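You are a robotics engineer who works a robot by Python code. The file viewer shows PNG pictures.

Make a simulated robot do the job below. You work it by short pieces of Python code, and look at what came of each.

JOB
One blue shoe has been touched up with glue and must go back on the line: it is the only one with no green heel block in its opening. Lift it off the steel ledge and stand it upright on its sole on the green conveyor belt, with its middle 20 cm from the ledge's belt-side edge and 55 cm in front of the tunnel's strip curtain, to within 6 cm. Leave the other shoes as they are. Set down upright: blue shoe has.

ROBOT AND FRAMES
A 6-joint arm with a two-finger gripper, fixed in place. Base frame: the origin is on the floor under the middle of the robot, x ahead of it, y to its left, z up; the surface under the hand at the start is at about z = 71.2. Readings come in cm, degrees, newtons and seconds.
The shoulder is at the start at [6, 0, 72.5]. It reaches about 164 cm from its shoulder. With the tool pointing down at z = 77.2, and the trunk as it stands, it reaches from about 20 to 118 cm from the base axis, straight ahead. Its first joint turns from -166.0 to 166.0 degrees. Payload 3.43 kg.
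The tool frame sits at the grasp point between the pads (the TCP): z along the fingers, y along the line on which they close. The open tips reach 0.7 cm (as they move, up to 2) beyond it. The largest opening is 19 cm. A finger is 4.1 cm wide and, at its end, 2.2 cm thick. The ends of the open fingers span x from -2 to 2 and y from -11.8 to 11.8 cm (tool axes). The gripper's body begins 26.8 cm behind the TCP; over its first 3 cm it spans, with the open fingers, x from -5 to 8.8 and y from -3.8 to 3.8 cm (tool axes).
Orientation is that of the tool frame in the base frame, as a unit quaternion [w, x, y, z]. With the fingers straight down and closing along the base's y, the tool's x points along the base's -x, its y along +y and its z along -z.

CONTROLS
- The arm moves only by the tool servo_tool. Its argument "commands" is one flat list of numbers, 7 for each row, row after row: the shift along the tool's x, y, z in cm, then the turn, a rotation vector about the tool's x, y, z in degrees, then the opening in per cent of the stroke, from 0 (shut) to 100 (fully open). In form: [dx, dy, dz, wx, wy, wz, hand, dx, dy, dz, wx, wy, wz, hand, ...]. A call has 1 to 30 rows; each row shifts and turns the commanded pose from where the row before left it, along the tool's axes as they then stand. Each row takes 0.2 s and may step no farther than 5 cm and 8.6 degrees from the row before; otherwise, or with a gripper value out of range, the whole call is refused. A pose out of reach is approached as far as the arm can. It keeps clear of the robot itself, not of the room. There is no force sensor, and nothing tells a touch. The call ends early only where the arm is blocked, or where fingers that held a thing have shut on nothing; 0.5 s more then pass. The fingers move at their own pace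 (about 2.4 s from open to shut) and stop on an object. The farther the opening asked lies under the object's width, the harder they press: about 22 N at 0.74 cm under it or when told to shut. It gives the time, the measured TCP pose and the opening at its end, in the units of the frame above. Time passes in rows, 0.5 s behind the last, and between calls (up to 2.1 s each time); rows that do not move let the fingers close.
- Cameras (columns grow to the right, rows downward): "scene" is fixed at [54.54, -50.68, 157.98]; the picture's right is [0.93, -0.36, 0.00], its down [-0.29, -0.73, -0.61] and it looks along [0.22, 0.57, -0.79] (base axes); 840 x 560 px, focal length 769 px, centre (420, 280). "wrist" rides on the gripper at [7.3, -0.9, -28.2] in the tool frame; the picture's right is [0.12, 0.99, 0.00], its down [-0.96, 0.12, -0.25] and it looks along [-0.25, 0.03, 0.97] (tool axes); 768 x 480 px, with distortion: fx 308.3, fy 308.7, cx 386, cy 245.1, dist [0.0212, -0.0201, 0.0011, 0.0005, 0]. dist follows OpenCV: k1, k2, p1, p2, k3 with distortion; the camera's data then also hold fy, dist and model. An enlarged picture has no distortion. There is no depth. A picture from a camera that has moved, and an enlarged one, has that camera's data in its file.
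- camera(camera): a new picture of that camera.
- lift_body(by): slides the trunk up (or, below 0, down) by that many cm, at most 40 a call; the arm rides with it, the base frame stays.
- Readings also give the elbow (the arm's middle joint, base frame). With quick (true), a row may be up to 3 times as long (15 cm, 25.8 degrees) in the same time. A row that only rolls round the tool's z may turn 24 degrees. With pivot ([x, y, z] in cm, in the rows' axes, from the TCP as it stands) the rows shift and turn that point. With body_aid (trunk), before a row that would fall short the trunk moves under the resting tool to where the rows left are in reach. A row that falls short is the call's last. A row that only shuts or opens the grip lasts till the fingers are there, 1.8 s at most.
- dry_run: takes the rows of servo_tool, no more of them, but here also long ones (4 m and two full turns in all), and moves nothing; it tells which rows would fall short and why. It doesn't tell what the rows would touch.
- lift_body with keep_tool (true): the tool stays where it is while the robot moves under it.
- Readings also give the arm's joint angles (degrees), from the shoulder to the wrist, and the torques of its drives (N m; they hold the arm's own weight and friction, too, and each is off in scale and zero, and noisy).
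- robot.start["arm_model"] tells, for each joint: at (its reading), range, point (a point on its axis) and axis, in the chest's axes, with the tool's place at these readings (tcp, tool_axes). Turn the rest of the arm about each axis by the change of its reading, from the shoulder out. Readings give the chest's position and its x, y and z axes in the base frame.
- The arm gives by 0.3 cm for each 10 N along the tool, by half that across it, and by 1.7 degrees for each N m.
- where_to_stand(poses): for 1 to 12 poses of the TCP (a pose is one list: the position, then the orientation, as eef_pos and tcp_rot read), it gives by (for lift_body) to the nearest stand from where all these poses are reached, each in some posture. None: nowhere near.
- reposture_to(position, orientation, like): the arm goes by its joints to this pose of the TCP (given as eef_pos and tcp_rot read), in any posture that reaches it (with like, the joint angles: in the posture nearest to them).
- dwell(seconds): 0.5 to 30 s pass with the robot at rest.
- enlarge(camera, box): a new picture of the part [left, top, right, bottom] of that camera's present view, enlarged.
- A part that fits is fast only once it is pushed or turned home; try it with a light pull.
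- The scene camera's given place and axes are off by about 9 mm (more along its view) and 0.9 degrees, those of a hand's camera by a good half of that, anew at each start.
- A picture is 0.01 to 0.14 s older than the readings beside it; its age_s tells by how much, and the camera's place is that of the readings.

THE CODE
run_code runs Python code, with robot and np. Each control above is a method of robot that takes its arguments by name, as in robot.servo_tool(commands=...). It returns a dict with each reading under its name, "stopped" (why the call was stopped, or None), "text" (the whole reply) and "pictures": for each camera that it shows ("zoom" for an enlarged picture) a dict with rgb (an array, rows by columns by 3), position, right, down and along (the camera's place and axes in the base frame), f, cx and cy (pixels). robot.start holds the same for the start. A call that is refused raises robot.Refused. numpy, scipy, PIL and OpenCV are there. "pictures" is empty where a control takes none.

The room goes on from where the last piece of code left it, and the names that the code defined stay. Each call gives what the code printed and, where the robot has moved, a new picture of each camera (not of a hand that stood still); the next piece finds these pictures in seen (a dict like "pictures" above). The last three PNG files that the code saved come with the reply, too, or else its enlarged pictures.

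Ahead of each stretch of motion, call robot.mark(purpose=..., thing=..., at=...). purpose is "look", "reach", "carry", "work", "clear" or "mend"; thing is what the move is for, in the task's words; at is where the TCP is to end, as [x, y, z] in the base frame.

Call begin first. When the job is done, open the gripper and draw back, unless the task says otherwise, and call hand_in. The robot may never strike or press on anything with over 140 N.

Request:
begin()

```text
The code runs in /workdir/runs/start0.
time: 0.0
eef_pos: [95.89, 4.39, 97.86]
tcp_rot: [0.0, 0.0, 1.0, 0.0]
width: 19.02
joint angles: [-2.9, 29.6, 0.0, 57.1, 0.0, 93.3, 2.9]
joint torques: [-0.02, -59.56, 0.74, -19.98, -0.72, -0.72, -0.08]
elbow: [44.87, 1.92, 131.64]
trunk travel left (down, up): [-10.0, 14.0]
chest position: [-0.0, -0.01, 72.55]
chest axes: [[1.0, 0.0, -0.0001], [0.0, 1.0, -0.0001], [0.0001, 0.0001, 1.0]]
at 0 s; pictures: scene, wrist
```

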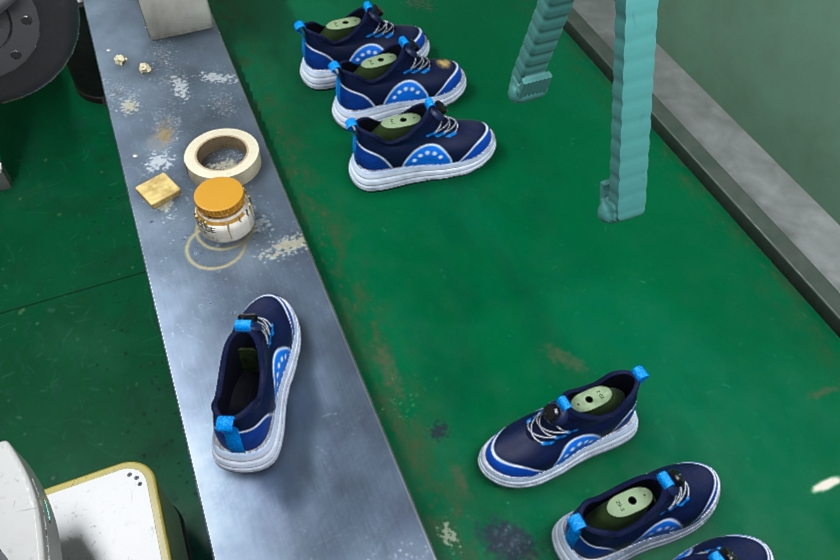

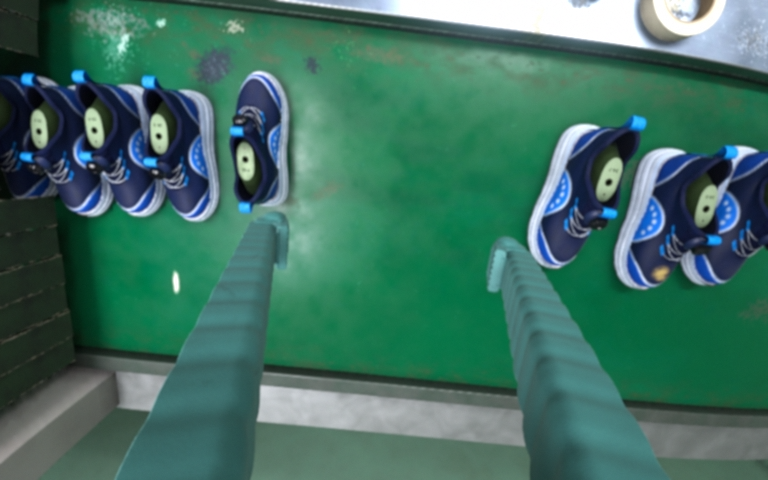

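```python
s=robot.start
print(s.keys())
for k,p in s['pictures'].items():
    print(k,{a:(b if a!='rgb' else b.shape) for a,b in p.items()})
print(s['arm_model'])
from PIL import Image
Image.fromarray(s['pictures']['wrist']['rgb']).resize((1536,960),Image.LANCZOS).save('w0.png')
z=robot.enlarge(camera='scene',box=[150,270,360,490])
Z1=z['pictures']['zoom']
print({a:(b if a!='rgb' else b.shape) for a,b in Z1.items()})
Image.fromarray(Z1['rgb']).save('z1.png')
```

```text
dict_keys(['stopped', 'text', 'time', 'eef_pos', 'tcp_rot', 'width', 'joint angles', 'joint torques', 'elbow', 'trunk travel left (down, up)', 'chest position', 'chest axes', 'pictures', 'arm_model'])
scene {'position': array([ 54.54, -50.68, 157.98]), 'right': array([ 0.9316, -0.3634,  0.    ]), 'down': array([-0.2867, -0.735 , -0.6145]), 'along': array([ 0.2233,  0.5725, -0.7889]), 'f': 769.3, 'cx': 420.0, 'cy': 280.0, 'age_s': 0.098, 'rgb': (560, 840, 3)}
wrist {'position': array([ 88.66,   3.69, 126.1 ]), 'right': array([-1.188e-01,  9.929e-01, -4.000e-04]), 'down': array([0.9619, 0.1153, 0.2478]), 'along': array([ 0.246 ,  0.029 , -0.9688]), 'f': 308.3, 'cx': 386.0, 'cy': 245.1, 'fy': 308.7, 'dist': array([ 0.0212, -0.0201,  0.0011,  0.0005,  0.    ]), 'model': 'radial', 'age_s': 0.093, 'rgb': (480, 768, 3)}
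{'at': [-2.86, 29.63, 0.0, 57.1, 0.0, 93.27, 2.86], 'range': [[-164.0, 164.0], [-84.0, 118.0], [0.0, 0.0], [2.0, 147.0], [-164.0, 164.0], [-115.0, 115.0], [-172.0, 172.0]], 'point': [[5.99, 0.0, -21.43], [5.99, -0.01, 0.01], [16.47, 0.52, 18.46], [45.06, 1.94, 59.17], [61.13, 2.75, 64.86], [95.88, 4.48, 66.85], [95.88, 4.48, 59.85]], 'axis': [[0.0001, 0.0001, -1.0], [-0.0499, 0.9988, 0.0001], [0.0, 0.0, 0.0], [-0.0499, 0.9988, 0.0001], [0.9971, 0.0498, 0.0572], [-0.0499, 0.9988, 0.0], [0.0002, 0.0, -1.0]], 'slides': [False, False, False, False, False, False, False], 'tcp': [95.88, 4.48, 25.35], 'tool_axes': [[-1.0, -0.0001, -0.0002], [-0.0001, 1.0, 0.0], [0.0002, 0.0, -1.0]]}
{'position': array([ 54.54, -50.68, 157.98]), 'right': array([ 0.9316, -0.3634,  0.    ]), 'down': array([-0.2867, -0.735 , -0.6145]), 'along': array([ 0.2233,  0.5725, -0.7889]), 'f': 1958.2, 'cx': 840.0, 'cy': 25.5, 'age_s': 0.098, 'rgb': (560, 840, 3)}
at 0 s; pictures: w0.png, z1.png
```

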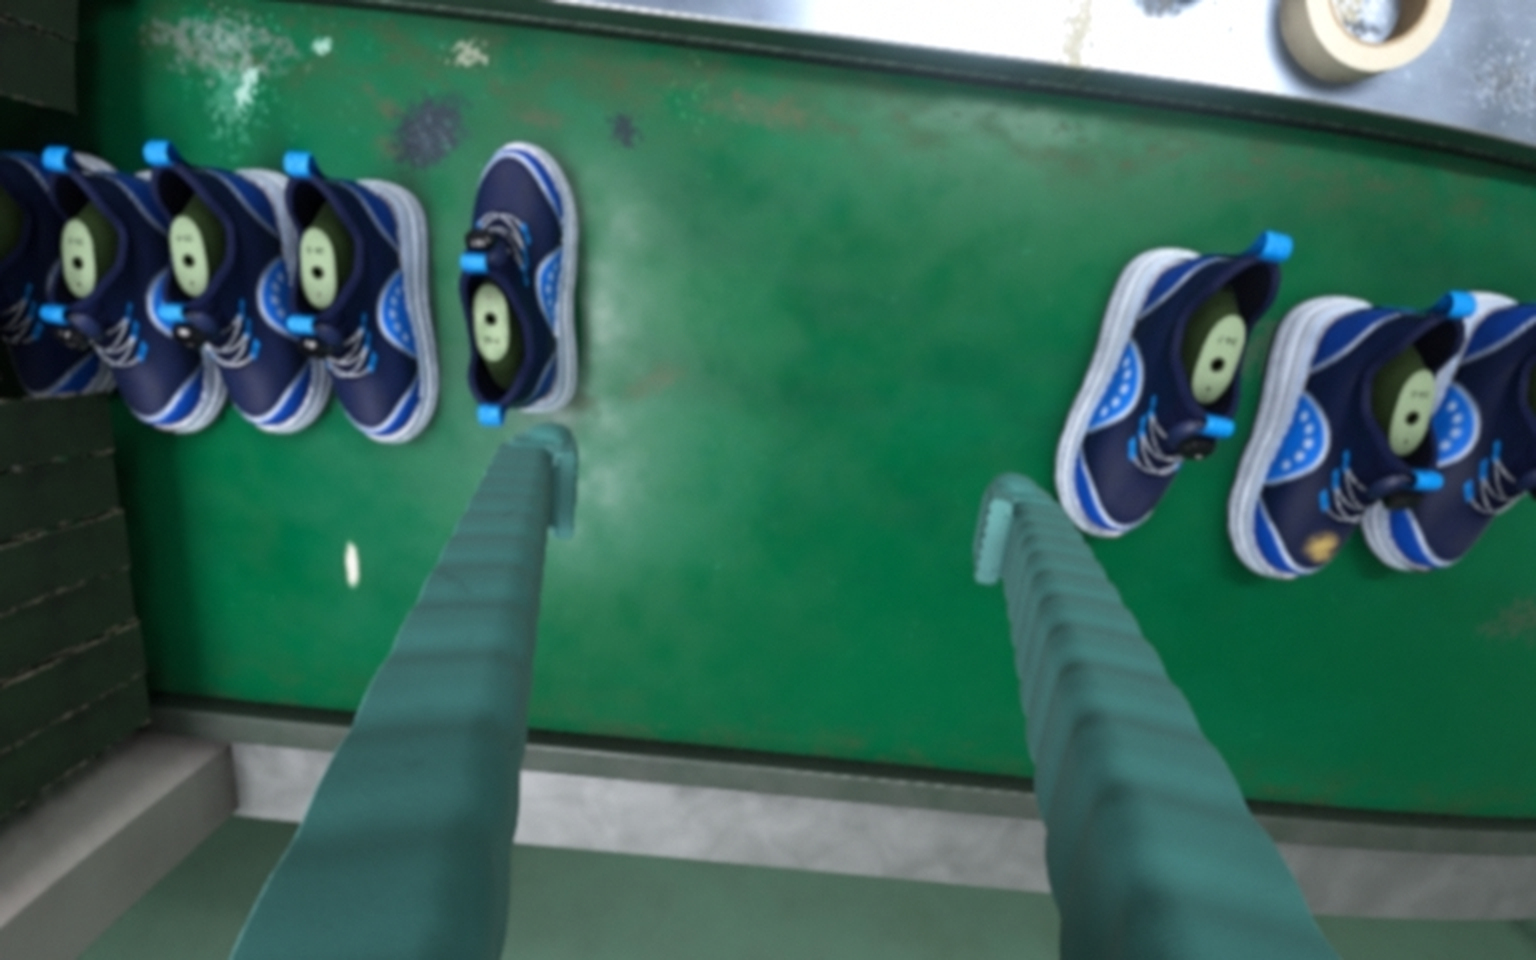

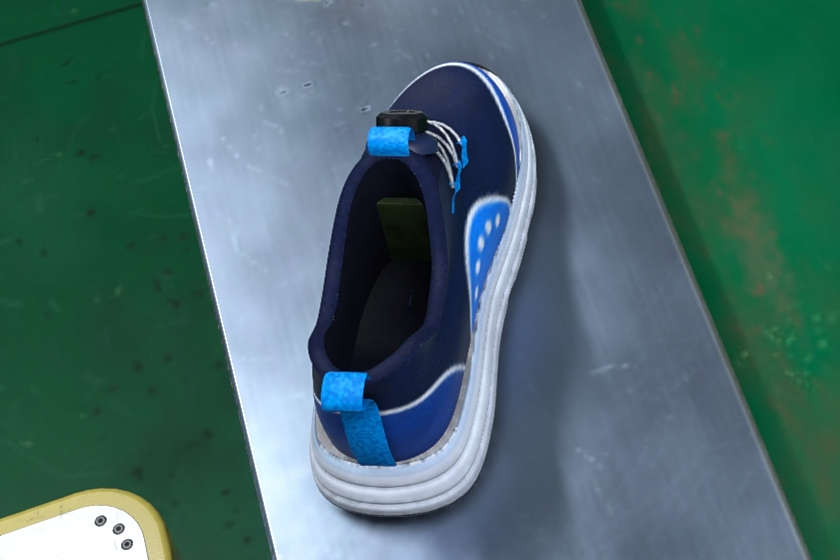

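```python
import cv2
S0=s['pictures']['scene'];W0=s['pictures']['wrist']
def ray(p,u,v):
    if 'dist' in p:
        K=np.array([[p['f'],0,p['cx']],[0,p['fy'],p['cy']],[0,0,1.]])
        x,y=cv2.undistortPointsIter(np.array([[[u,v]]],float),K,np.array(p['dist'],float),None,None,(3,100,1e-9))[0,0]
    else:
        x=(u-p['cx'])/p['f'];y=(v-p['cy'])/p['f']
    d=p['along']+x*p['right']+y*p['down']
    return np.array(p['position'],float),d/np.linalg.norm(d)
def onz(p,u,v,z):
    o,d=ray(p,u,v);return o+d*(z-o[2])/d[2]
def tri(*obs):
    A=np.zeros((3,3));b=np.zeros(3);R=[ray(*o) for o in obs]
    for o,d in R:
        M=np.eye(3)-np.outer(d,d);A+=M;b+=M@o
    X=np.linalg.solve(A,b)
    return X.round(2),[round(float(np.linalg.norm(np.cross(X-o,d))),2) for o,d in R]
def proj(p,X):
    q=np.array(X,float)-p['position'];c=np.array([q@p['right'],q@p['down'],q@p['along']])
    if 'dist' in p:
        K=np.array([[p['f'],0,p['cx']],[0,p['fy'],p['cy']],[0,0,1.]])
        return cv2.projectPoints(c[None],np.zeros(3),np.zeros(3),K,np.array(p['dist'],float))[0][0,0]
    return np.array([p['cx']+p['f']*c[0]/c[2],p['cy']+p['f']*c[1]/c[2]])
np.set_printoptions(precision=2,suppress=True)
pairs={'small dark':((439,430),(312,65)),'big dark':((508,541),(215,65)),'cream':((448,533),(234,26)),'white':((826,485),(176,282)),
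'heeltab A':((640,373),(245,207)),'tongue A':((563,403),(237,131)),'hole A':((591,399),(245,159.5)),'hole B':((399,120),(608,182)),'heel tab B':((351,123),(637,123)),'tongue B':((430,103),(609,214)),'glue':((443,63),(660,273))}
for k,(a,b) in pairs.items():
    print(k,tri((S0,*a),(W0,*b)),onz(S0,*a,71.2),onz(W0,*b,71.2))
print('curtain')
for uv in [(39,10),(39,55),(56,198),(62,255),(70,315),(74,355)]:
    print(uv,onz(W0,*uv,71.2))
for n,(c,box) in enumerate([('wrist',[0,0,200,240]),('wrist',[0,190,260,480]),('wrist',[480,0,768,130])]):
    z=robot.enlarge(camera=c,box=box)['pictures']['zoom']
    globals()['ZW%d'%n]=z
    Image.fromarray(np.clip(255*(z['rgb']/255.)**0.65,0,255).astype('uint8') if n<2 else z['rgb']).save('zw%d.png'%n)
```

```text
small dark (array([ 73.61, -10.05,  69.35]), [0.61, 0.61]) [ 72.72 -10.55  71.2 ] [74.6  -9.91 71.2 ]
big dark (array([ 75.61, -25.93,  69.49]), [0.49, 0.49]) [ 74.78 -26.18  71.2 ] [ 76.41 -25.28  71.2 ]
cream (array([ 69.55, -22.7 ,  69.68]), [0.59, 0.59]) [ 68.81 -22.87  71.2 ] [ 70.56 -22.28  71.2 ]
white (array([114.3 , -33.66,  69.95]), [0.64, 0.64]) [112.71 -33.84  71.2 ] [114.41 -33.16  71.2 ]
heeltab A (array([ 96.5 , -16.36,  79.66]), [0.64, 0.64]) [100.29 -12.5   71.2 ] [ 98.64 -20.38  71.2 ]
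tongue A (array([ 85.83, -17.1 ,  80.5 ]), [0.71, 0.71]) [ 88.84 -12.78  71.2 ] [ 86.   -21.78  71.2 ]
hole A (array([ 89.74, -16.91,  78.6 ]), [0.54, 0.54]) [ 92.44 -13.57  71.2 ] [ 90.46 -20.43  71.2 ]
hole B (array([86.54, 39.12, 76.56]), [0.66, 0.66]) [88.34 45.84 71.2 ] [86.77 42.25 71.2 ]
heel tab B (array([78.28, 38.91, 78.89]), [0.32, 0.32]) [80.47 48.08 71.2 ] [76.82 44.25 71.2 ]
tongue B (array([91.43, 38.63, 79.1 ]), [0.4, 0.4]) [94.93 48.08 71.2 ] [92.18 44.06 71.2 ]
glue (array([101.67,  57.61,  70.87]), [0.42, 0.42]) [101.35  57.73  71.2 ] [101.8   56.83  71.2 ]
curtain
(39, 10) [ 70.71 -54.25  71.2 ]
(39, 55) [ 77.59 -54.5   71.2 ]
(56, 198) [100.94 -53.95  71.2 ]
(62, 255) [111.57 -54.24  71.2 ]
(70, 315) [123.86 -54.37  71.2 ]
(74, 355) [132.86 -54.81  71.2 ]
at 0 s; pictures: zw0.png, zw1.png, zw2.png
```

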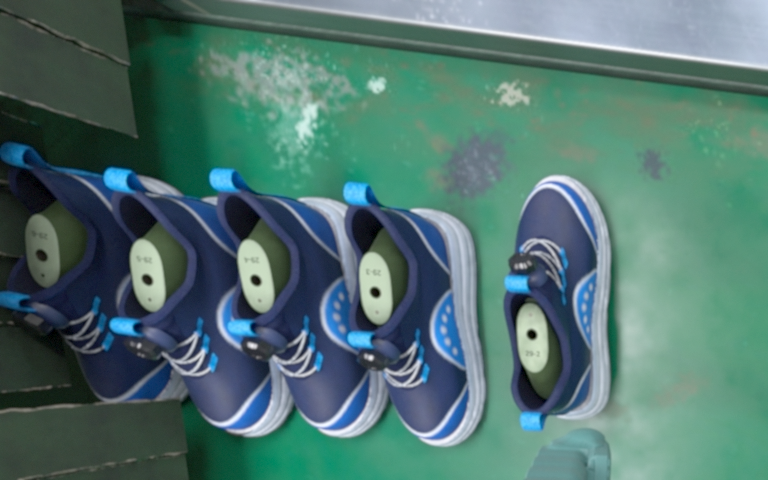

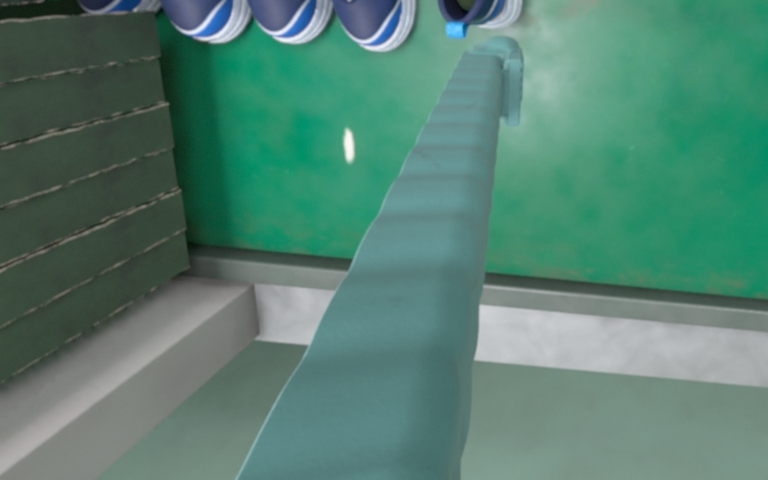

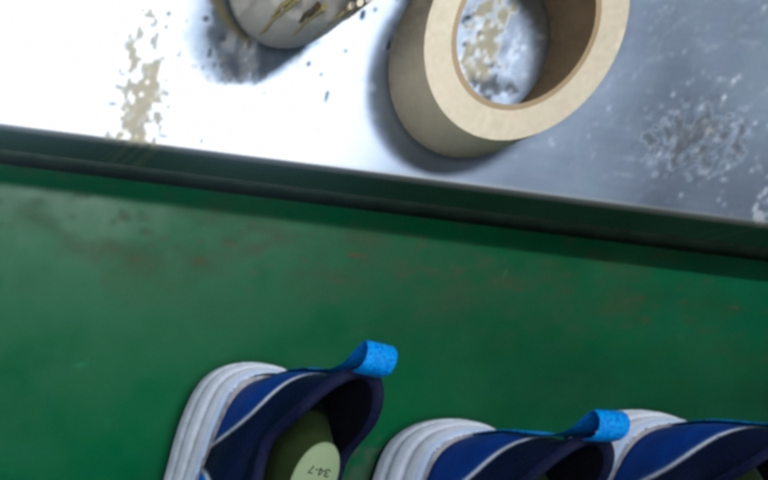

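```python
for n,(c,box) in enumerate([('scene',[100,50,370,290]),('scene',[470,30,710,240]),('scene',[370,390,630,560])]):
    z=robot.enlarge(camera=c,box=box)['pictures']['zoom']
    globals()['ZS%d'%n]=z
    Image.fromarray(z['rgb']).save('zs%d.png'%n)
for z in (ZW0,ZW1,ZW2): print({a:b for a,b in z.items() if a!='rgb'})
```

```text
{'position': array([ 88.66,   3.69, 126.1 ]), 'right': array([-0.12,  0.99, -0.  ]), 'down': array([0.96, 0.12, 0.25]), 'along': array([ 0.25,  0.03, -0.97]), 'f': 559.7, 'cx': 786.5, 'cy': 489.4, 'age_s': 0.093}
{'position': array([ 88.66,   3.69, 126.1 ]), 'right': array([-0.12,  0.99, -0.  ]), 'down': array([0.96, 0.12, 0.25]), 'along': array([ 0.25,  0.03, -0.97]), 'f': 479.6, 'cx': 674.0, 'cy': 88.4, 'age_s': 0.093}
{'position': array([ 88.66,   3.69, 126.1 ]), 'right': array([-0.12,  0.99, -0.  ]), 'down': array([0.96, 0.12, 0.25]), 'along': array([ 0.25,  0.03, -0.97]), 'f': 740.7, 'cx': -224.8, 'cy': 650.5, 'age_s': 0.093}
at 0 s; pictures: zs0.png, zs1.png, zs2.png
```

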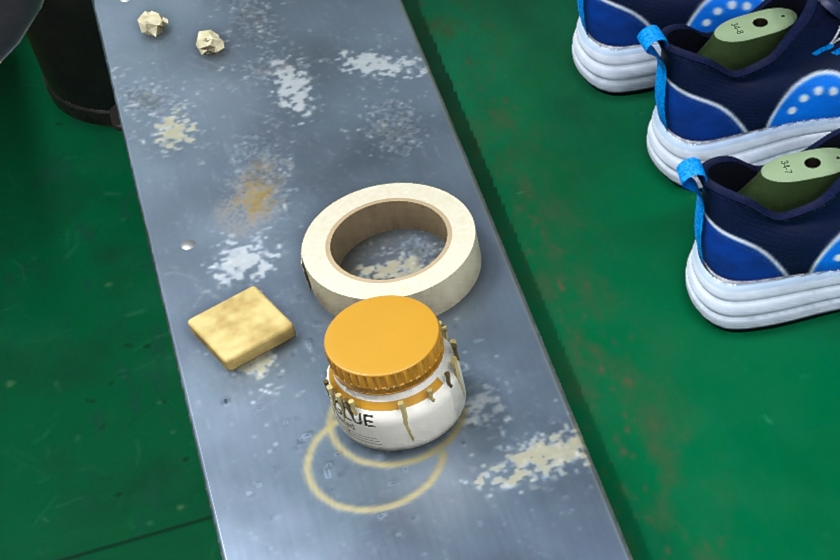

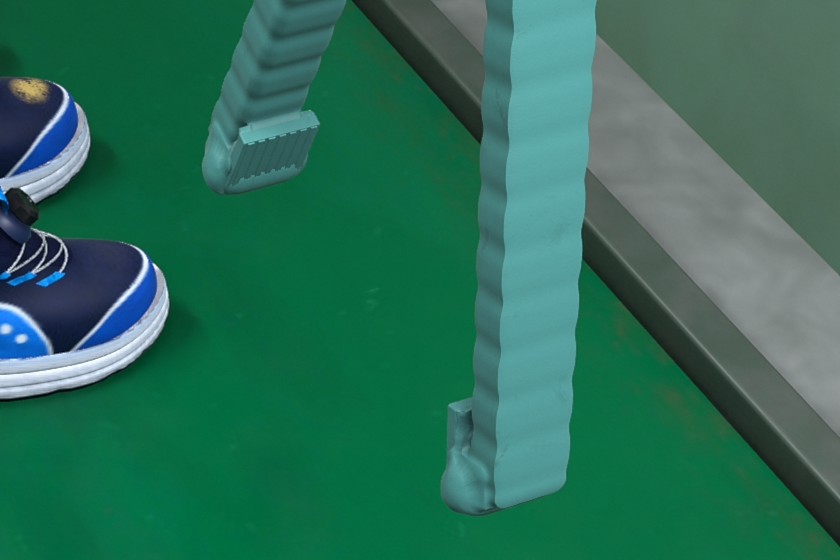

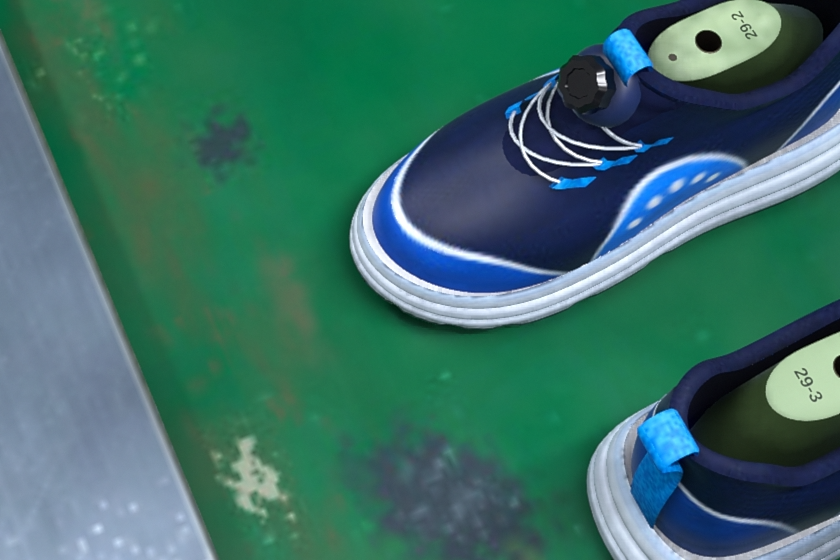

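```python
from scipy.optimize import least_squares
from scipy.spatial.transform import Rotation as Ro
print('ledge cream',tri((ZS0,540,460),(ZW2,140,92)))
print('ledge grey',tri((ZS0,392,127),(ZW2,695,143)))
print('ledge cream at edge',tri((ZS0,582,445),(ZW2,133,141)))
print('fingers',proj(ZS1,[95.89,4.39+9.5,97.86]),proj(ZS1,[95.89,4.39-11.8,97.4]))
def corr(p,e,Rt=None):
    # e: 3 shift + 3 rotvec(deg) in camera axes
    q=dict(p);B=np.stack([p['right'],p['down'],p['along']],1)
    q['position']=p['position']+B@e[:3]
    B2=B@Ro.from_rotvec(np.radians(e[3:6])).as_matrix()
    q['right'],q['down'],q['along']=B2.T
    return q
feats=[('belt',[('s',ZS2,225,140),('w',ZW0,653,164)]),
('belt',[('s',ZS2,447,500),('w',ZW0,476,166)]),
('belt',[('s',ZS2,251,477),('w',ZW0,511,94)]),
('belt',[('s',S0,826,485),('w',ZW1,349,146)]),
('ledge',[('s',ZS0,540,460),('w',ZW2,140,92)]),
('ledge',[('s',ZS0,392,127),('w',ZW2,695,143)]),
('ledge',[('s',ZS0,582,445),('w',ZW2,133,141)]),
('free',[('s',ZS2,708,41),('w',ZW0,532,335)]),
('free',[('s',ZS0,812,162),('w',W0,608.5,182)]),
('free',[('s',ZS0,760,22),('w',W0,706,208.5)]),
('free',[('s',ZS0,692,170),('w',ZW2,378,357)]),
('free',[('s',ZS0,652,35),('w',ZW2,608,424)]),
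('free',[('s',ZS2,668,432),('w',ZW0,357,194)]),
('free',[('s',S0,633,501),('w',ZW0,375,292)]),
('finger',[('s',ZS1,272,162)]),
]
def solve(feats,verbose=True):
    X0=[]
    for k,ob in feats:
        X0.append(tri(*[o[1:] for o in ob])[0] if len(ob)>1 else np.array([95.89,13.89,97.86]))
    def res(x):
        es,ew,zl=x[:6],x[6:12],x[12];P=x[13:].reshape(-1,3)
        r=list(es/np.array([.5,.5,.9,.55,.55,.55]))+list(ew/np.array([.3,.3,.5,.3,.3,.3]))
        for (k,ob),X in zip(feats,P):
            for c,p,u,v in ob:
                q=corr(p,es if c=='s' else ew)
                sc=p['f']/(769.3 if c=='s' else 308.3)
                r+=list((proj(q,X)-[u,v])/(sc*(1.2 if c=='s' else 0.8)))
            if k=='belt': r.append((X[2]-71.2)/0.2)
            if k=='ledge': r.append((X[2]-zl)/0.05)
            if k=='finger': r+=list((X-[95.89,13.89,98.2])/np.array([.2,.2,.7]))
        return np.array(r)
    o=least_squares(res,np.r_[np.zeros(12),75,np.ravel(X0)])
    if verbose:
        print('cost',o.cost,'es',o.x[:6],'ew',o.x[6:12],'zl',o.x[12])
        for (k,_),X in zip(feats,o.x[13:].reshape(-1,3)): print(k,X)
    return o.x[:6],o.x[6:12],o.x[12]
es,ew,zl=solve(feats)
cs=lambda p:corr(p,es);cw=lambda p:corr(p,ew)
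print('ledge edge');
for p,u,v in [(ZS0,402,0),(ZS0,630,556),(Z1,582,0),(Z1,808,558),(ZS2,213,558)]: print(onz(cs(p),u,v,zl))
for p,u,v in [(ZW2,0,126),(ZW2,767,224),(ZW0,767,66),(ZW0,300,12)]: print(onz(cw(p),u,v,zl))
print('near edge')
for p,u,v in [(ZS0,93,0),(ZS0,222,556),(Z1,144,0),(Z1,272,558)]: print(onz(cs(p),u,v,zl))
print('curtain')
for p,u,v in [(ZW0,137,137),(ZW0,130,65),(ZW0,181,402),(ZW1,168,102),(ZW1,181,190),(ZW1,189,268)]: print(onz(cw(p),u,v,71.2),onz(cw(p),u,v,73))
```

```text
ledge cream (array([63.08, 24.26, 71.81]), [0.39, 0.39])
ledge grey (array([61.31, 61.41, 70.63]), [0.08, 0.08])
ledge cream at edge (array([65.87, 24.41, 71.93]), [0.38, 0.38])
fingers [296.6  176.57] [538.44 505.39]
cost 4.280798767268831 es [ 0.39 -0.1   0.55  0.31  0.55  0.  ] ew [-0.16 -0.17 -0.17  0.15 -0.19  0.01] zl 74.46383248139045
belt [ 74.27 -10.28  71.21]
belt [ 76.22 -25.91  71.14]
belt [ 70.2  -22.73  71.19]
belt [114.27 -33.7   71.18]
ledge [64.31 22.66 74.46]
ledge [62.98 56.98 74.46]
ledge [66.94 22.86 74.47]
free [ 89.9  -17.    79.82]
free [86.85 35.04 81.11]
free [88.77 50.4  81.09]
free [78.91 35.82 82.35]
free [80.83 49.79 82.4 ]
free [ 81.28 -29.36  81.  ]
free [ 88.12 -29.34  79.82]
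finger [95.89 13.96 99.21]
ledge edge
[66.97 71.6  74.46]
[67.21 13.58 74.46]
[67.34 16.97 74.46]
[ 67.34 -17.32  74.46]
[ 67.35 -25.78  74.46]
[67.06 14.6  74.46]
[66.76 63.31 74.46]
[66.96 -0.8  74.46]
[ 67.57 -37.7   74.46]
near edge
[44.91 80.08 74.46]
[45.08 22.21 74.46]
[45.16 25.62 74.46]
[45.19 -8.61 74.46]
curtain
[ 77.4  -55.42  71.2 ] [ 77.76 -53.5   73.  ]
[ 71.85 -55.11  71.2 ] [ 72.4  -53.19  73.  ]
[100.59 -54.96  71.2 ] [100.19 -53.05  73.  ]
[111.17 -54.97  71.2 ] [110.43 -53.05  73.  ]
[122.73 -54.95  71.2 ] [121.61 -53.04  73.  ]
[134.02 -55.39  71.2 ] [132.53 -53.46  73.  ]
at 0 s; pictures: none, as the robot has not moved
```

```python
c=cs(Z1)
for n,(u,v),hs in [('heel tab',(344,385),(9.5,10.3,11.2)),('tongue',(390,138),(9.5,10.3,11.2)),('toe',(468,63),(2.5,3.5,4.5)),('heel bottom',(378,516),(0,0.7)),('heel tab base',(377,464),(3,3.5)),('right1',(480,475),(0.5,)),('right2',(494,400),(.5,)),('right3',(510,300),(.5,)),('right4',(536,190),(.5,)),('left heel',(311,450),(2,)),('collar L',(327,280),(7,8)),('collar R',(440,290),(7,8))]:
    print(n,[onz(c,u,v,zl+h) for h in hs])
# reference shoe A on the belt
print('A heel tab',tri((cs(S0),640,373),(cw(ZW0),532,421)))
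print('A tongue',tri((cs(ZS2),626,50),(cw(ZW0),517,284)))
print('A dial',tri((cs(ZS2),583,83),(cw(ZW0),521,263)))
print('A toe',onz(cs(ZS2),352,250,73.7),onz(cw(ZW0),560,176,73.7))
z=robot.enlarge(camera='scene',box=[180,285,330,385])['pictures']['zoom'];Z2=z
Image.fromarray(z['rgb']).save('a.png')
z=robot.enlarge(camera='scene',box=[180,380,330,480])['pictures']['zoom'];Z3=z
Image.fromarray(z['rgb']).save('b.png')
z=robot.enlarge(camera='scene',box=[335,85,505,200])['pictures']['zoom'];Z4=z
Image.fromarray(z['rgb']).save('c.png')
```

```text
heel tab [array([50.64, -6.95, 83.96]), array([50.69, -7.42, 84.76]), array([50.74, -7.95, 85.66])]
tongue [array([55.39,  4.67, 83.96]), array([55.39,  4.07, 84.76]), array([55.39,  3.4 , 85.66])]
toe [array([60.28, 13.07, 76.96]), array([60.21, 12.28, 77.96]), array([60.15, 11.49, 78.96])]
heel bottom [array([50.02, -8.38, 74.46]), array([50.07, -8.73, 75.16])]
heel tab base [array([50.73, -7.48, 77.46]), array([50.76, -7.74, 77.96])]
right1 [array([54.82, -8.38, 74.96])]
right2 [array([56.42, -4.95, 74.96])]
right3 [array([58.57, -0.05, 74.96])]
right4 [array([61.51,  5.61, 74.96])]
left heel [array([48.08, -5.19, 76.46])]
collar L [array([50.95, -0.04, 81.46]), array([51.  , -0.7 , 82.46])]
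collar R [array([55.52, -2.38, 81.46]), array([55.52, -3.01, 82.46])]
A heel tab (array([ 96.66, -16.52,  80.82]), [0.01, 0.01])
A tongue (array([ 86.2 , -17.19,  81.9 ]), [0.08, 0.08])
A dial (array([ 84.6 , -17.36,  80.9 ]), [0.08, 0.08])
A toe [ 76.34 -17.2   73.7 ] [ 76.72 -17.44  73.7 ]
at 0 s; pictures: a.png, b.png, c.png
```

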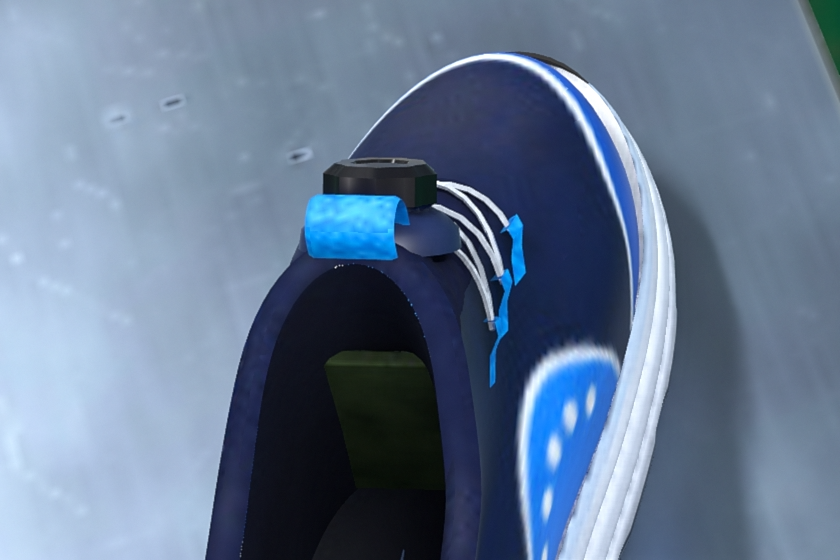

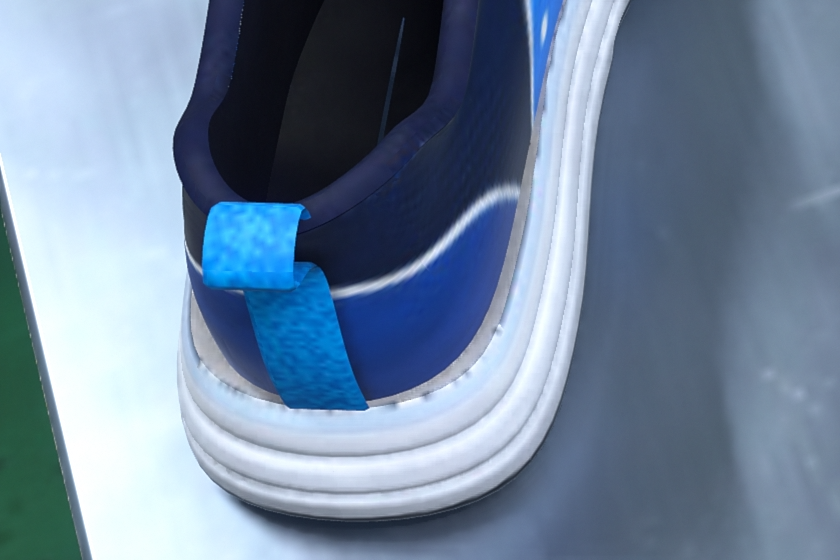

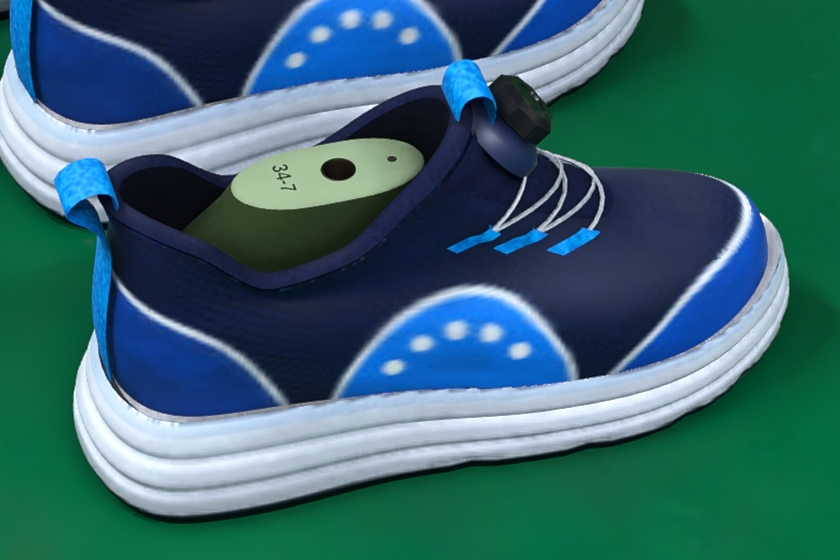

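```python
def Rq(q): return Ro.from_quat([q[1],q[2],q[3],q[0]])
Rdown=Rq([0,0,1,0])
def Ryaw(a): return Ro.from_euler('z',a,degrees=True)*Rdown
cmd={'p':np.array(s['eef_pos'],float),'yaw':0.,'g':100.}
def rows_for(P,Y,G):
    out=[];p=cmd['p'];R=Ryaw(cmd['yaw'])
    for q,y,g in zip(P,Y,G):
        R2=Ryaw(y)
        out+=list(R.inv().apply(q-p))+list(np.degrees((R.inv()*R2).as_rotvec()))+[float(g)]
        p,R=q,R2
    return [float(a) for a in out]
def ease(n):
    t=np.arange(1,n+1)/n;return t*t*(3-2*t)
def go(P,Y,G):
    r=robot.servo_tool(commands=rows_for(P,Y,G))
    cmd.update(p=np.array(P[-1],float),yaw=float(Y[-1]),g=float(G[-1]))
    print(r['text']);return r
def line(p,yaw,g,n):
    e=ease(n);return [cmd['p']+(np.array(p)-cmd['p'])*t for t in e],cmd['yaw']+(yaw-cmd['yaw'])*e,cmd['g']+(g-cmd['g'])*e
pre=[55.5,2.6,92.5]
pl=line(pre,65,80,15)
print(robot.dry_run(commands=rows_for(*pl)+[0,0,15,0,0,0,80])['text'])
robot.mark(purpose='reach',thing='blue shoe with no green heel block',at=pre)
r=go(*pl)
```

```text
every row is in reach
time: 3.4
eef_pos: [55.76, 2.8, 92.43]
tcp_rot: [0.003, -0.536, 0.844, 0.001]
width: 15.3
joint angles: [-3.0, -4.7, 0.0, 110.6, 0.2, 73.8, -62.0]
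joint torques: [-0.23, -14.63, 1.44, -20.19, -0.87, -0.69, -0.1]
elbow: [4.66, 0.0, 143.61]
joints allow a turn about the tool's z of: [230.0, -110.0]
trunk travel left (down, up): [-10.0, 14.0]
chest position: [-0.01, -0.01, 72.55]
chest axes: [[1.0, 0.0, 0.0], [0.0, 1.0, -0.0001], [0.0, 0.0001, 1.0]]
at 3 s; pictures: scene, wrist
```

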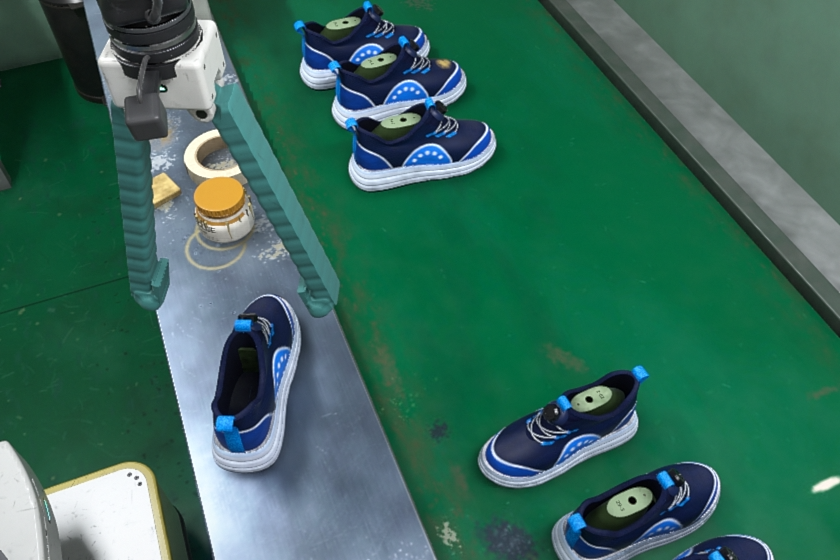

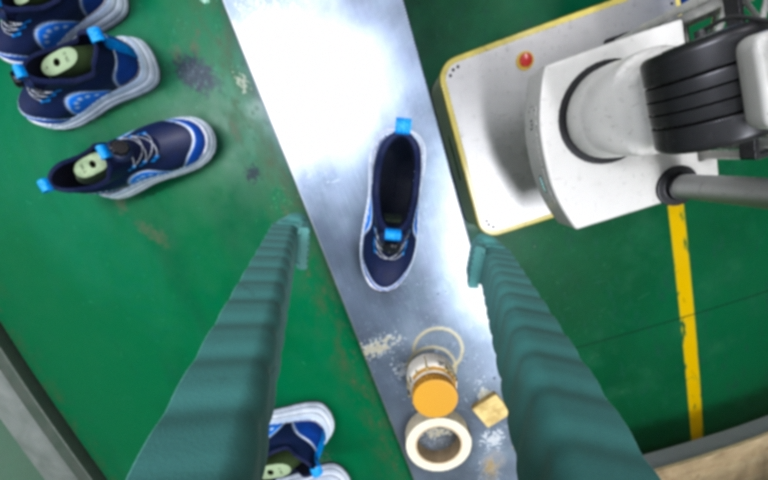

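```python
W1=seen['wrist'];print(W1['position'])
rz=robot.enlarge(camera='wrist',box=[310,105,480,305]);print(rz['text'])
ZW=rz['pictures']['zoom']
Image.fromarray(ZW['rgb']).resize((1536,960),Image.LANCZOS).save('a.png')
print('heel tab',tri((cs(Z1),344,385),(cw(W1),403,126)))
print('tongue',tri((cs(Z1),390,136),(cw(W1),393,235)))
print('cream',tri((cs(ZS0),540,460),(cw(W1),378,347),(cw(ZW2),140,92)))
print('small dark',tri((cs(ZS2),225,140),(cw(W1),253,174),(cw(ZW0),653,164)))
print('big dark',tri((cs(ZS2),447,500),(cw(W1),196,73),(cw(ZW0),476,166)))
```

```text
[ 53.26  -4.3  120.78]
2.41 times; it has an f, cx and cy of its own
heel tab (array([50.64, -7.89, 85.57]), [0.1, 0.1])
tongue (array([55.31,  3.03, 86.28]), [0.1, 0.1])
cream (array([64.27, 22.88, 74.45]), [0.18, 0.37, 0.2])
small dark (array([ 74.2 , -10.15,  70.9 ]), [0.17, 0.27, 0.2])
big dark (array([ 76.16, -25.9 ,  70.86]), [0.13, 0.18, 0.12])
at 3 s; pictures: a.png
```

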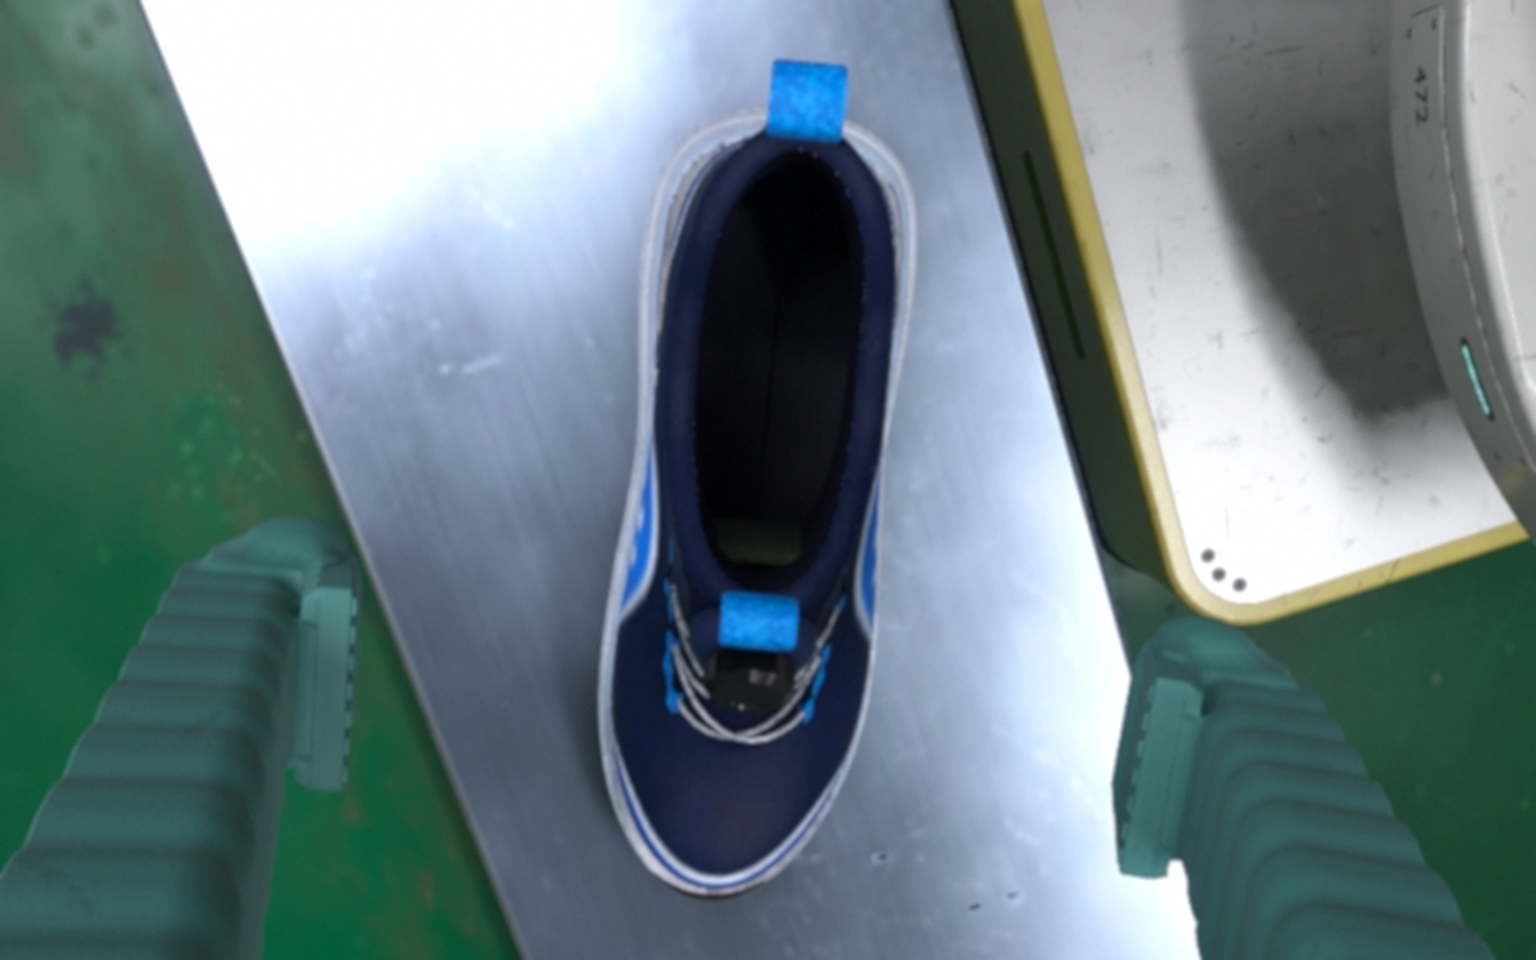

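```python
c=cw(ZW)
L=[(650,200),(639,300),(637,420),(624,510),(606,600),(598,700),(606,780)]
Rr=[(914,200),(912,310),(890,430),(883,520),(880,620),(866,720),(838,800)]
a=np.radians(66);ax=np.array([np.cos(a),np.sin(a),0]);ay=np.array([-np.sin(a),np.cos(a),0]);o=np.array([55.1,1.8,0])
for l,rr in zip(L,Rr):
    A=onz(c,l[0]/2,l[1]/2,zl+2)-o;B=onz(c,rr[0]/2,rr[1]/2,zl+2)-o
    print(np.array([A@ax,A@ay]),np.array([B@ax,B@ay]),'w',round((B-A)@ay,2),'mid',round((A+B)@ay/2,2))
for u,v,h in [(715,897,3.5),(795,108,2)]:
    A=onz(c,u/2,v/2,zl+h)-o;print(A+o,A@ax,A@ay)
print(robot.camera(camera='wrist').keys())
print(rz.get('eef_pos'),ZW['position'])
```

```text
[-8.69 -3.61] [-9.44  3.89] w 7.5 mid 0.14
[-5.9  -3.68] [-6.41  4.24] w 7.92 mid 0.28
[-2.45 -3.45] [-2.91  4.04] w 7.49 mid 0.3
[ 0.26 -3.61] [-0.23  4.18] w 7.79 mid 0.28
[ 3.07 -3.93] [2.84 4.48] w 8.4 mid 0.27
[ 6.25 -3.92] [6.05 4.44] w 8.37 mid 0.26
[ 8.84 -3.46] [8.75 3.89] w 7.35 mid 0.21
[59.62 12.7  77.96] 11.79443316211838 0.2999034987810457
[50.18 -8.66 76.46] -11.558995406822783 0.23836604537777797
dict_keys(['stopped', 'text', 'taken', 'pictures'])
None [ 53.26  -4.3  120.78]
at 3 s; pictures: none, as the robot has not moved
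```

```python
gp=[55.0,2.3,77.4]
robot.mark(purpose='reach',thing='blue shoe with no green heel block',at=gp)
P,Y,G=line(gp,66,62,9)
P=list(P)+[np.array(gp)]*2;Y=list(Y)+[66]*2;G=list(G)+[62,0]
r=go(P,Y,G)
```

```text
time: 7.4
eef_pos: [54.92, 2.26, 77.36]
tcp_rot: [0.003, -0.544, 0.839, -0.001]
width: 7.74
joint angles: [-2.7, -1.0, 0.0, 124.7, 0.0, 56.0, -63.3]
joint torques: [-0.11, -17.51, 1.13, -19.7, -0.94, -1.19, 0.02]
elbow: [9.48, 0.28, 143.5]
joints allow a turn about the tool's z of: [230.0, -110.0]
trunk travel left (down, up): [-10.0, 14.0]
chest position: [-0.01, -0.02, 72.55]
chest axes: [[1.0, 0.0, 0.0], [0.0, 1.0, -0.0001], [0.0, 0.0001, 1.0]]
at 7 s; pictures: scene, wrist
```

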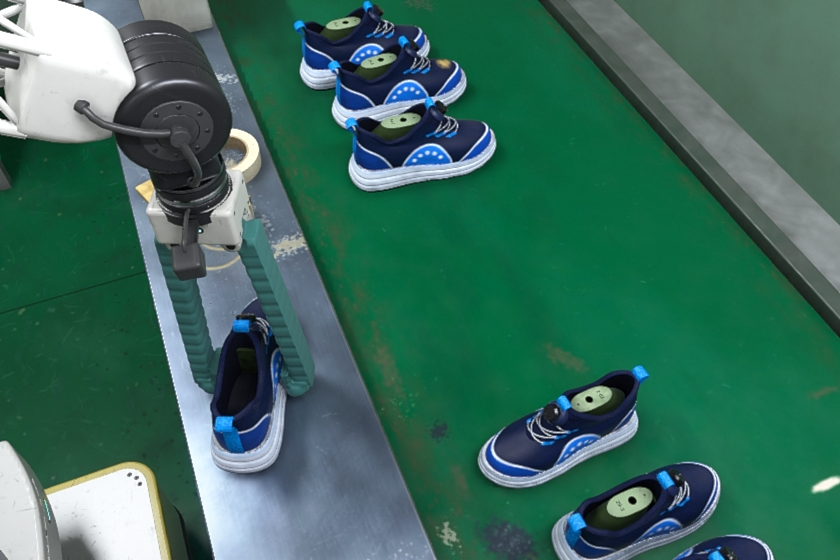

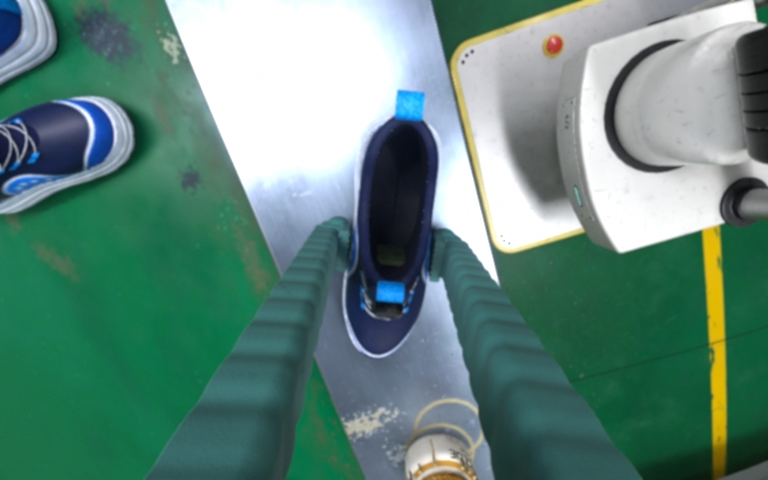

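```python
W2=seen['wrist']
from math import comb
def bez(C,n):
    C=np.array(C,float);k=len(C)-1;t=np.linspace(0,1,400)
    B=sum(comb(k,i)*(t**i*(1-t)**(k-i))[:,None]*C[i] for i in range(k+1))
    L=np.r_[0,np.cumsum(np.linalg.norm(np.diff(B,axis=0),axis=1))]
    return np.stack([np.interp(ease(n)*L[-1],L,B[:,j]) for j in range(3)],1)
end=[87.5,1.0,77.5]
P=bez([gp,[55,2.3,86],[56,2.3,87],[86,1,87],[87.5,1,84],end],21)
f=(P[:,0]-55)/32.5
Y=66*(1-f);print(np.c_[P,Y],np.abs(np.diff(Y)).max())
robot.mark(purpose='carry',thing='blue shoe with no green heel block',at=end)
r=go(P,Y,[0]*len(P))
```

```text
[[55.    2.3  77.68 66.  ]
 [55.01  2.3  78.46 65.98]
 [55.09  2.3  79.71 65.82]
 [55.44  2.29 81.32 65.1 ]
 [56.52  2.24 83.   62.92]
 [58.44  2.17 84.25 59.02]
 [60.86  2.07 85.03 54.11]
 [63.55  1.96 85.49 48.64]
 [66.41  1.84 85.74 42.83]
 [69.36  1.72 85.81 36.84]
 [72.33  1.6  85.73 30.8 ]
 [75.28  1.48 85.5  24.83]
 [78.12  1.36 85.12 19.05]
 [80.8   1.25 84.57 13.61]
 [83.22  1.16 83.8   8.69]
 [85.25  1.08 82.73  4.56]
 [86.66  1.03 81.32  1.7 ]
 [87.3   1.01 79.8   0.4 ]
 [87.47  1.   78.56  0.06]
 [87.5   1.   77.78  0.  ]
 [87.5   1.   77.5   0.  ]] 6.044317076142754
time: 12.6
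eef_pos: [87.64, 1.03, 77.68]
tcp_rot: [0.001, 0.0, 1.0, -0.001]
width: 6.55
joint angles: [-0.8, 23.6, 0.0, 90.2, -0.3, 66.0, 0.9]
joint torques: [-2.14, -51.08, 1.21, -19.8, -1.08, -0.44, 0.14]
elbow: [38.69, 0.6, 135.64]
joints allow a turn about the tool's z of: [170.0, -170.0]
trunk travel left (down, up): [-10.1, 13.9]
chest position: [-0.0, -0.02, 72.54]
chest axes: [[1.0, 0.0005, -0.0001], [-0.0005, 1.0, 0.0001], [0.0001, -0.0001, 1.0]]
stopped in row 21: the held thing left the tool; the commanded pose is now the measured one
at 13 s; pictures: scene, wrist
```

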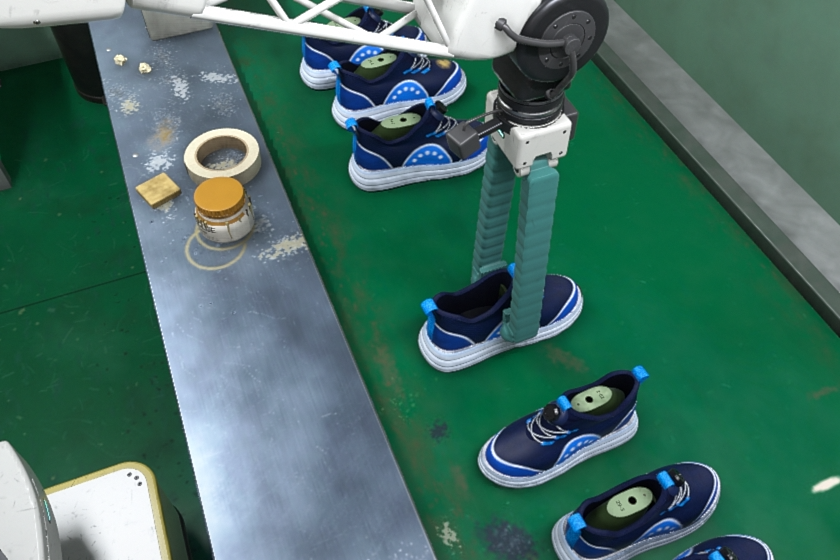

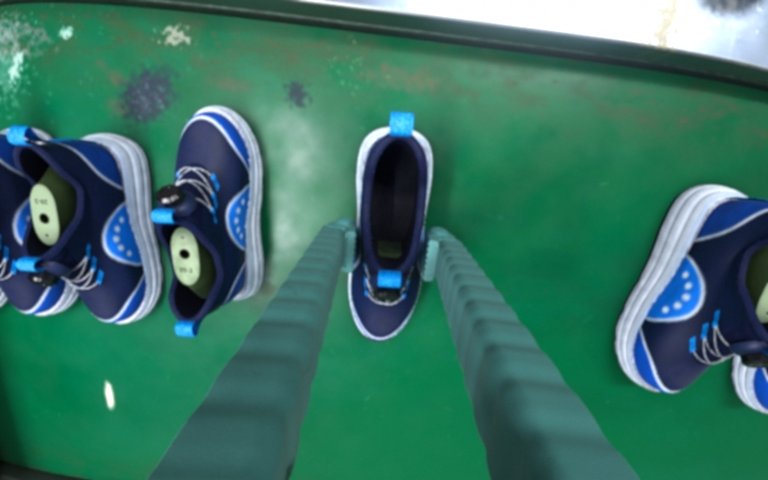

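```python
W3=seen['wrist'];S3=seen['scene']
print(W3['position'])
print('heel tab',tri((cs(S3),428,305),(cw(W3),402,124)))
print('tongue',tri((cs(S3),513,268),(cw(W3),390,279)))
ZA=robot.enlarge(camera='scene',box=[405,250,600,380])['pictures']['zoom']
Image.fromarray(ZA['rgb']).save('a.png')
ZB=robot.enlarge(camera='wrist',box=[300,100,480,350])['pictures']['zoom']
Image.fromarray(ZB['rgb']).resize((1536,960),Image.LANCZOS).save('b.png')
```

```text
[ 80.24   0.25 105.87]
heel tab (array([77.03,  0.69, 82.07]), [0.02, 0.02])
tongue (array([88.54,  1.2 , 83.46]), [0.05, 0.05])
at 13 s; pictures: a.png, b.png
```

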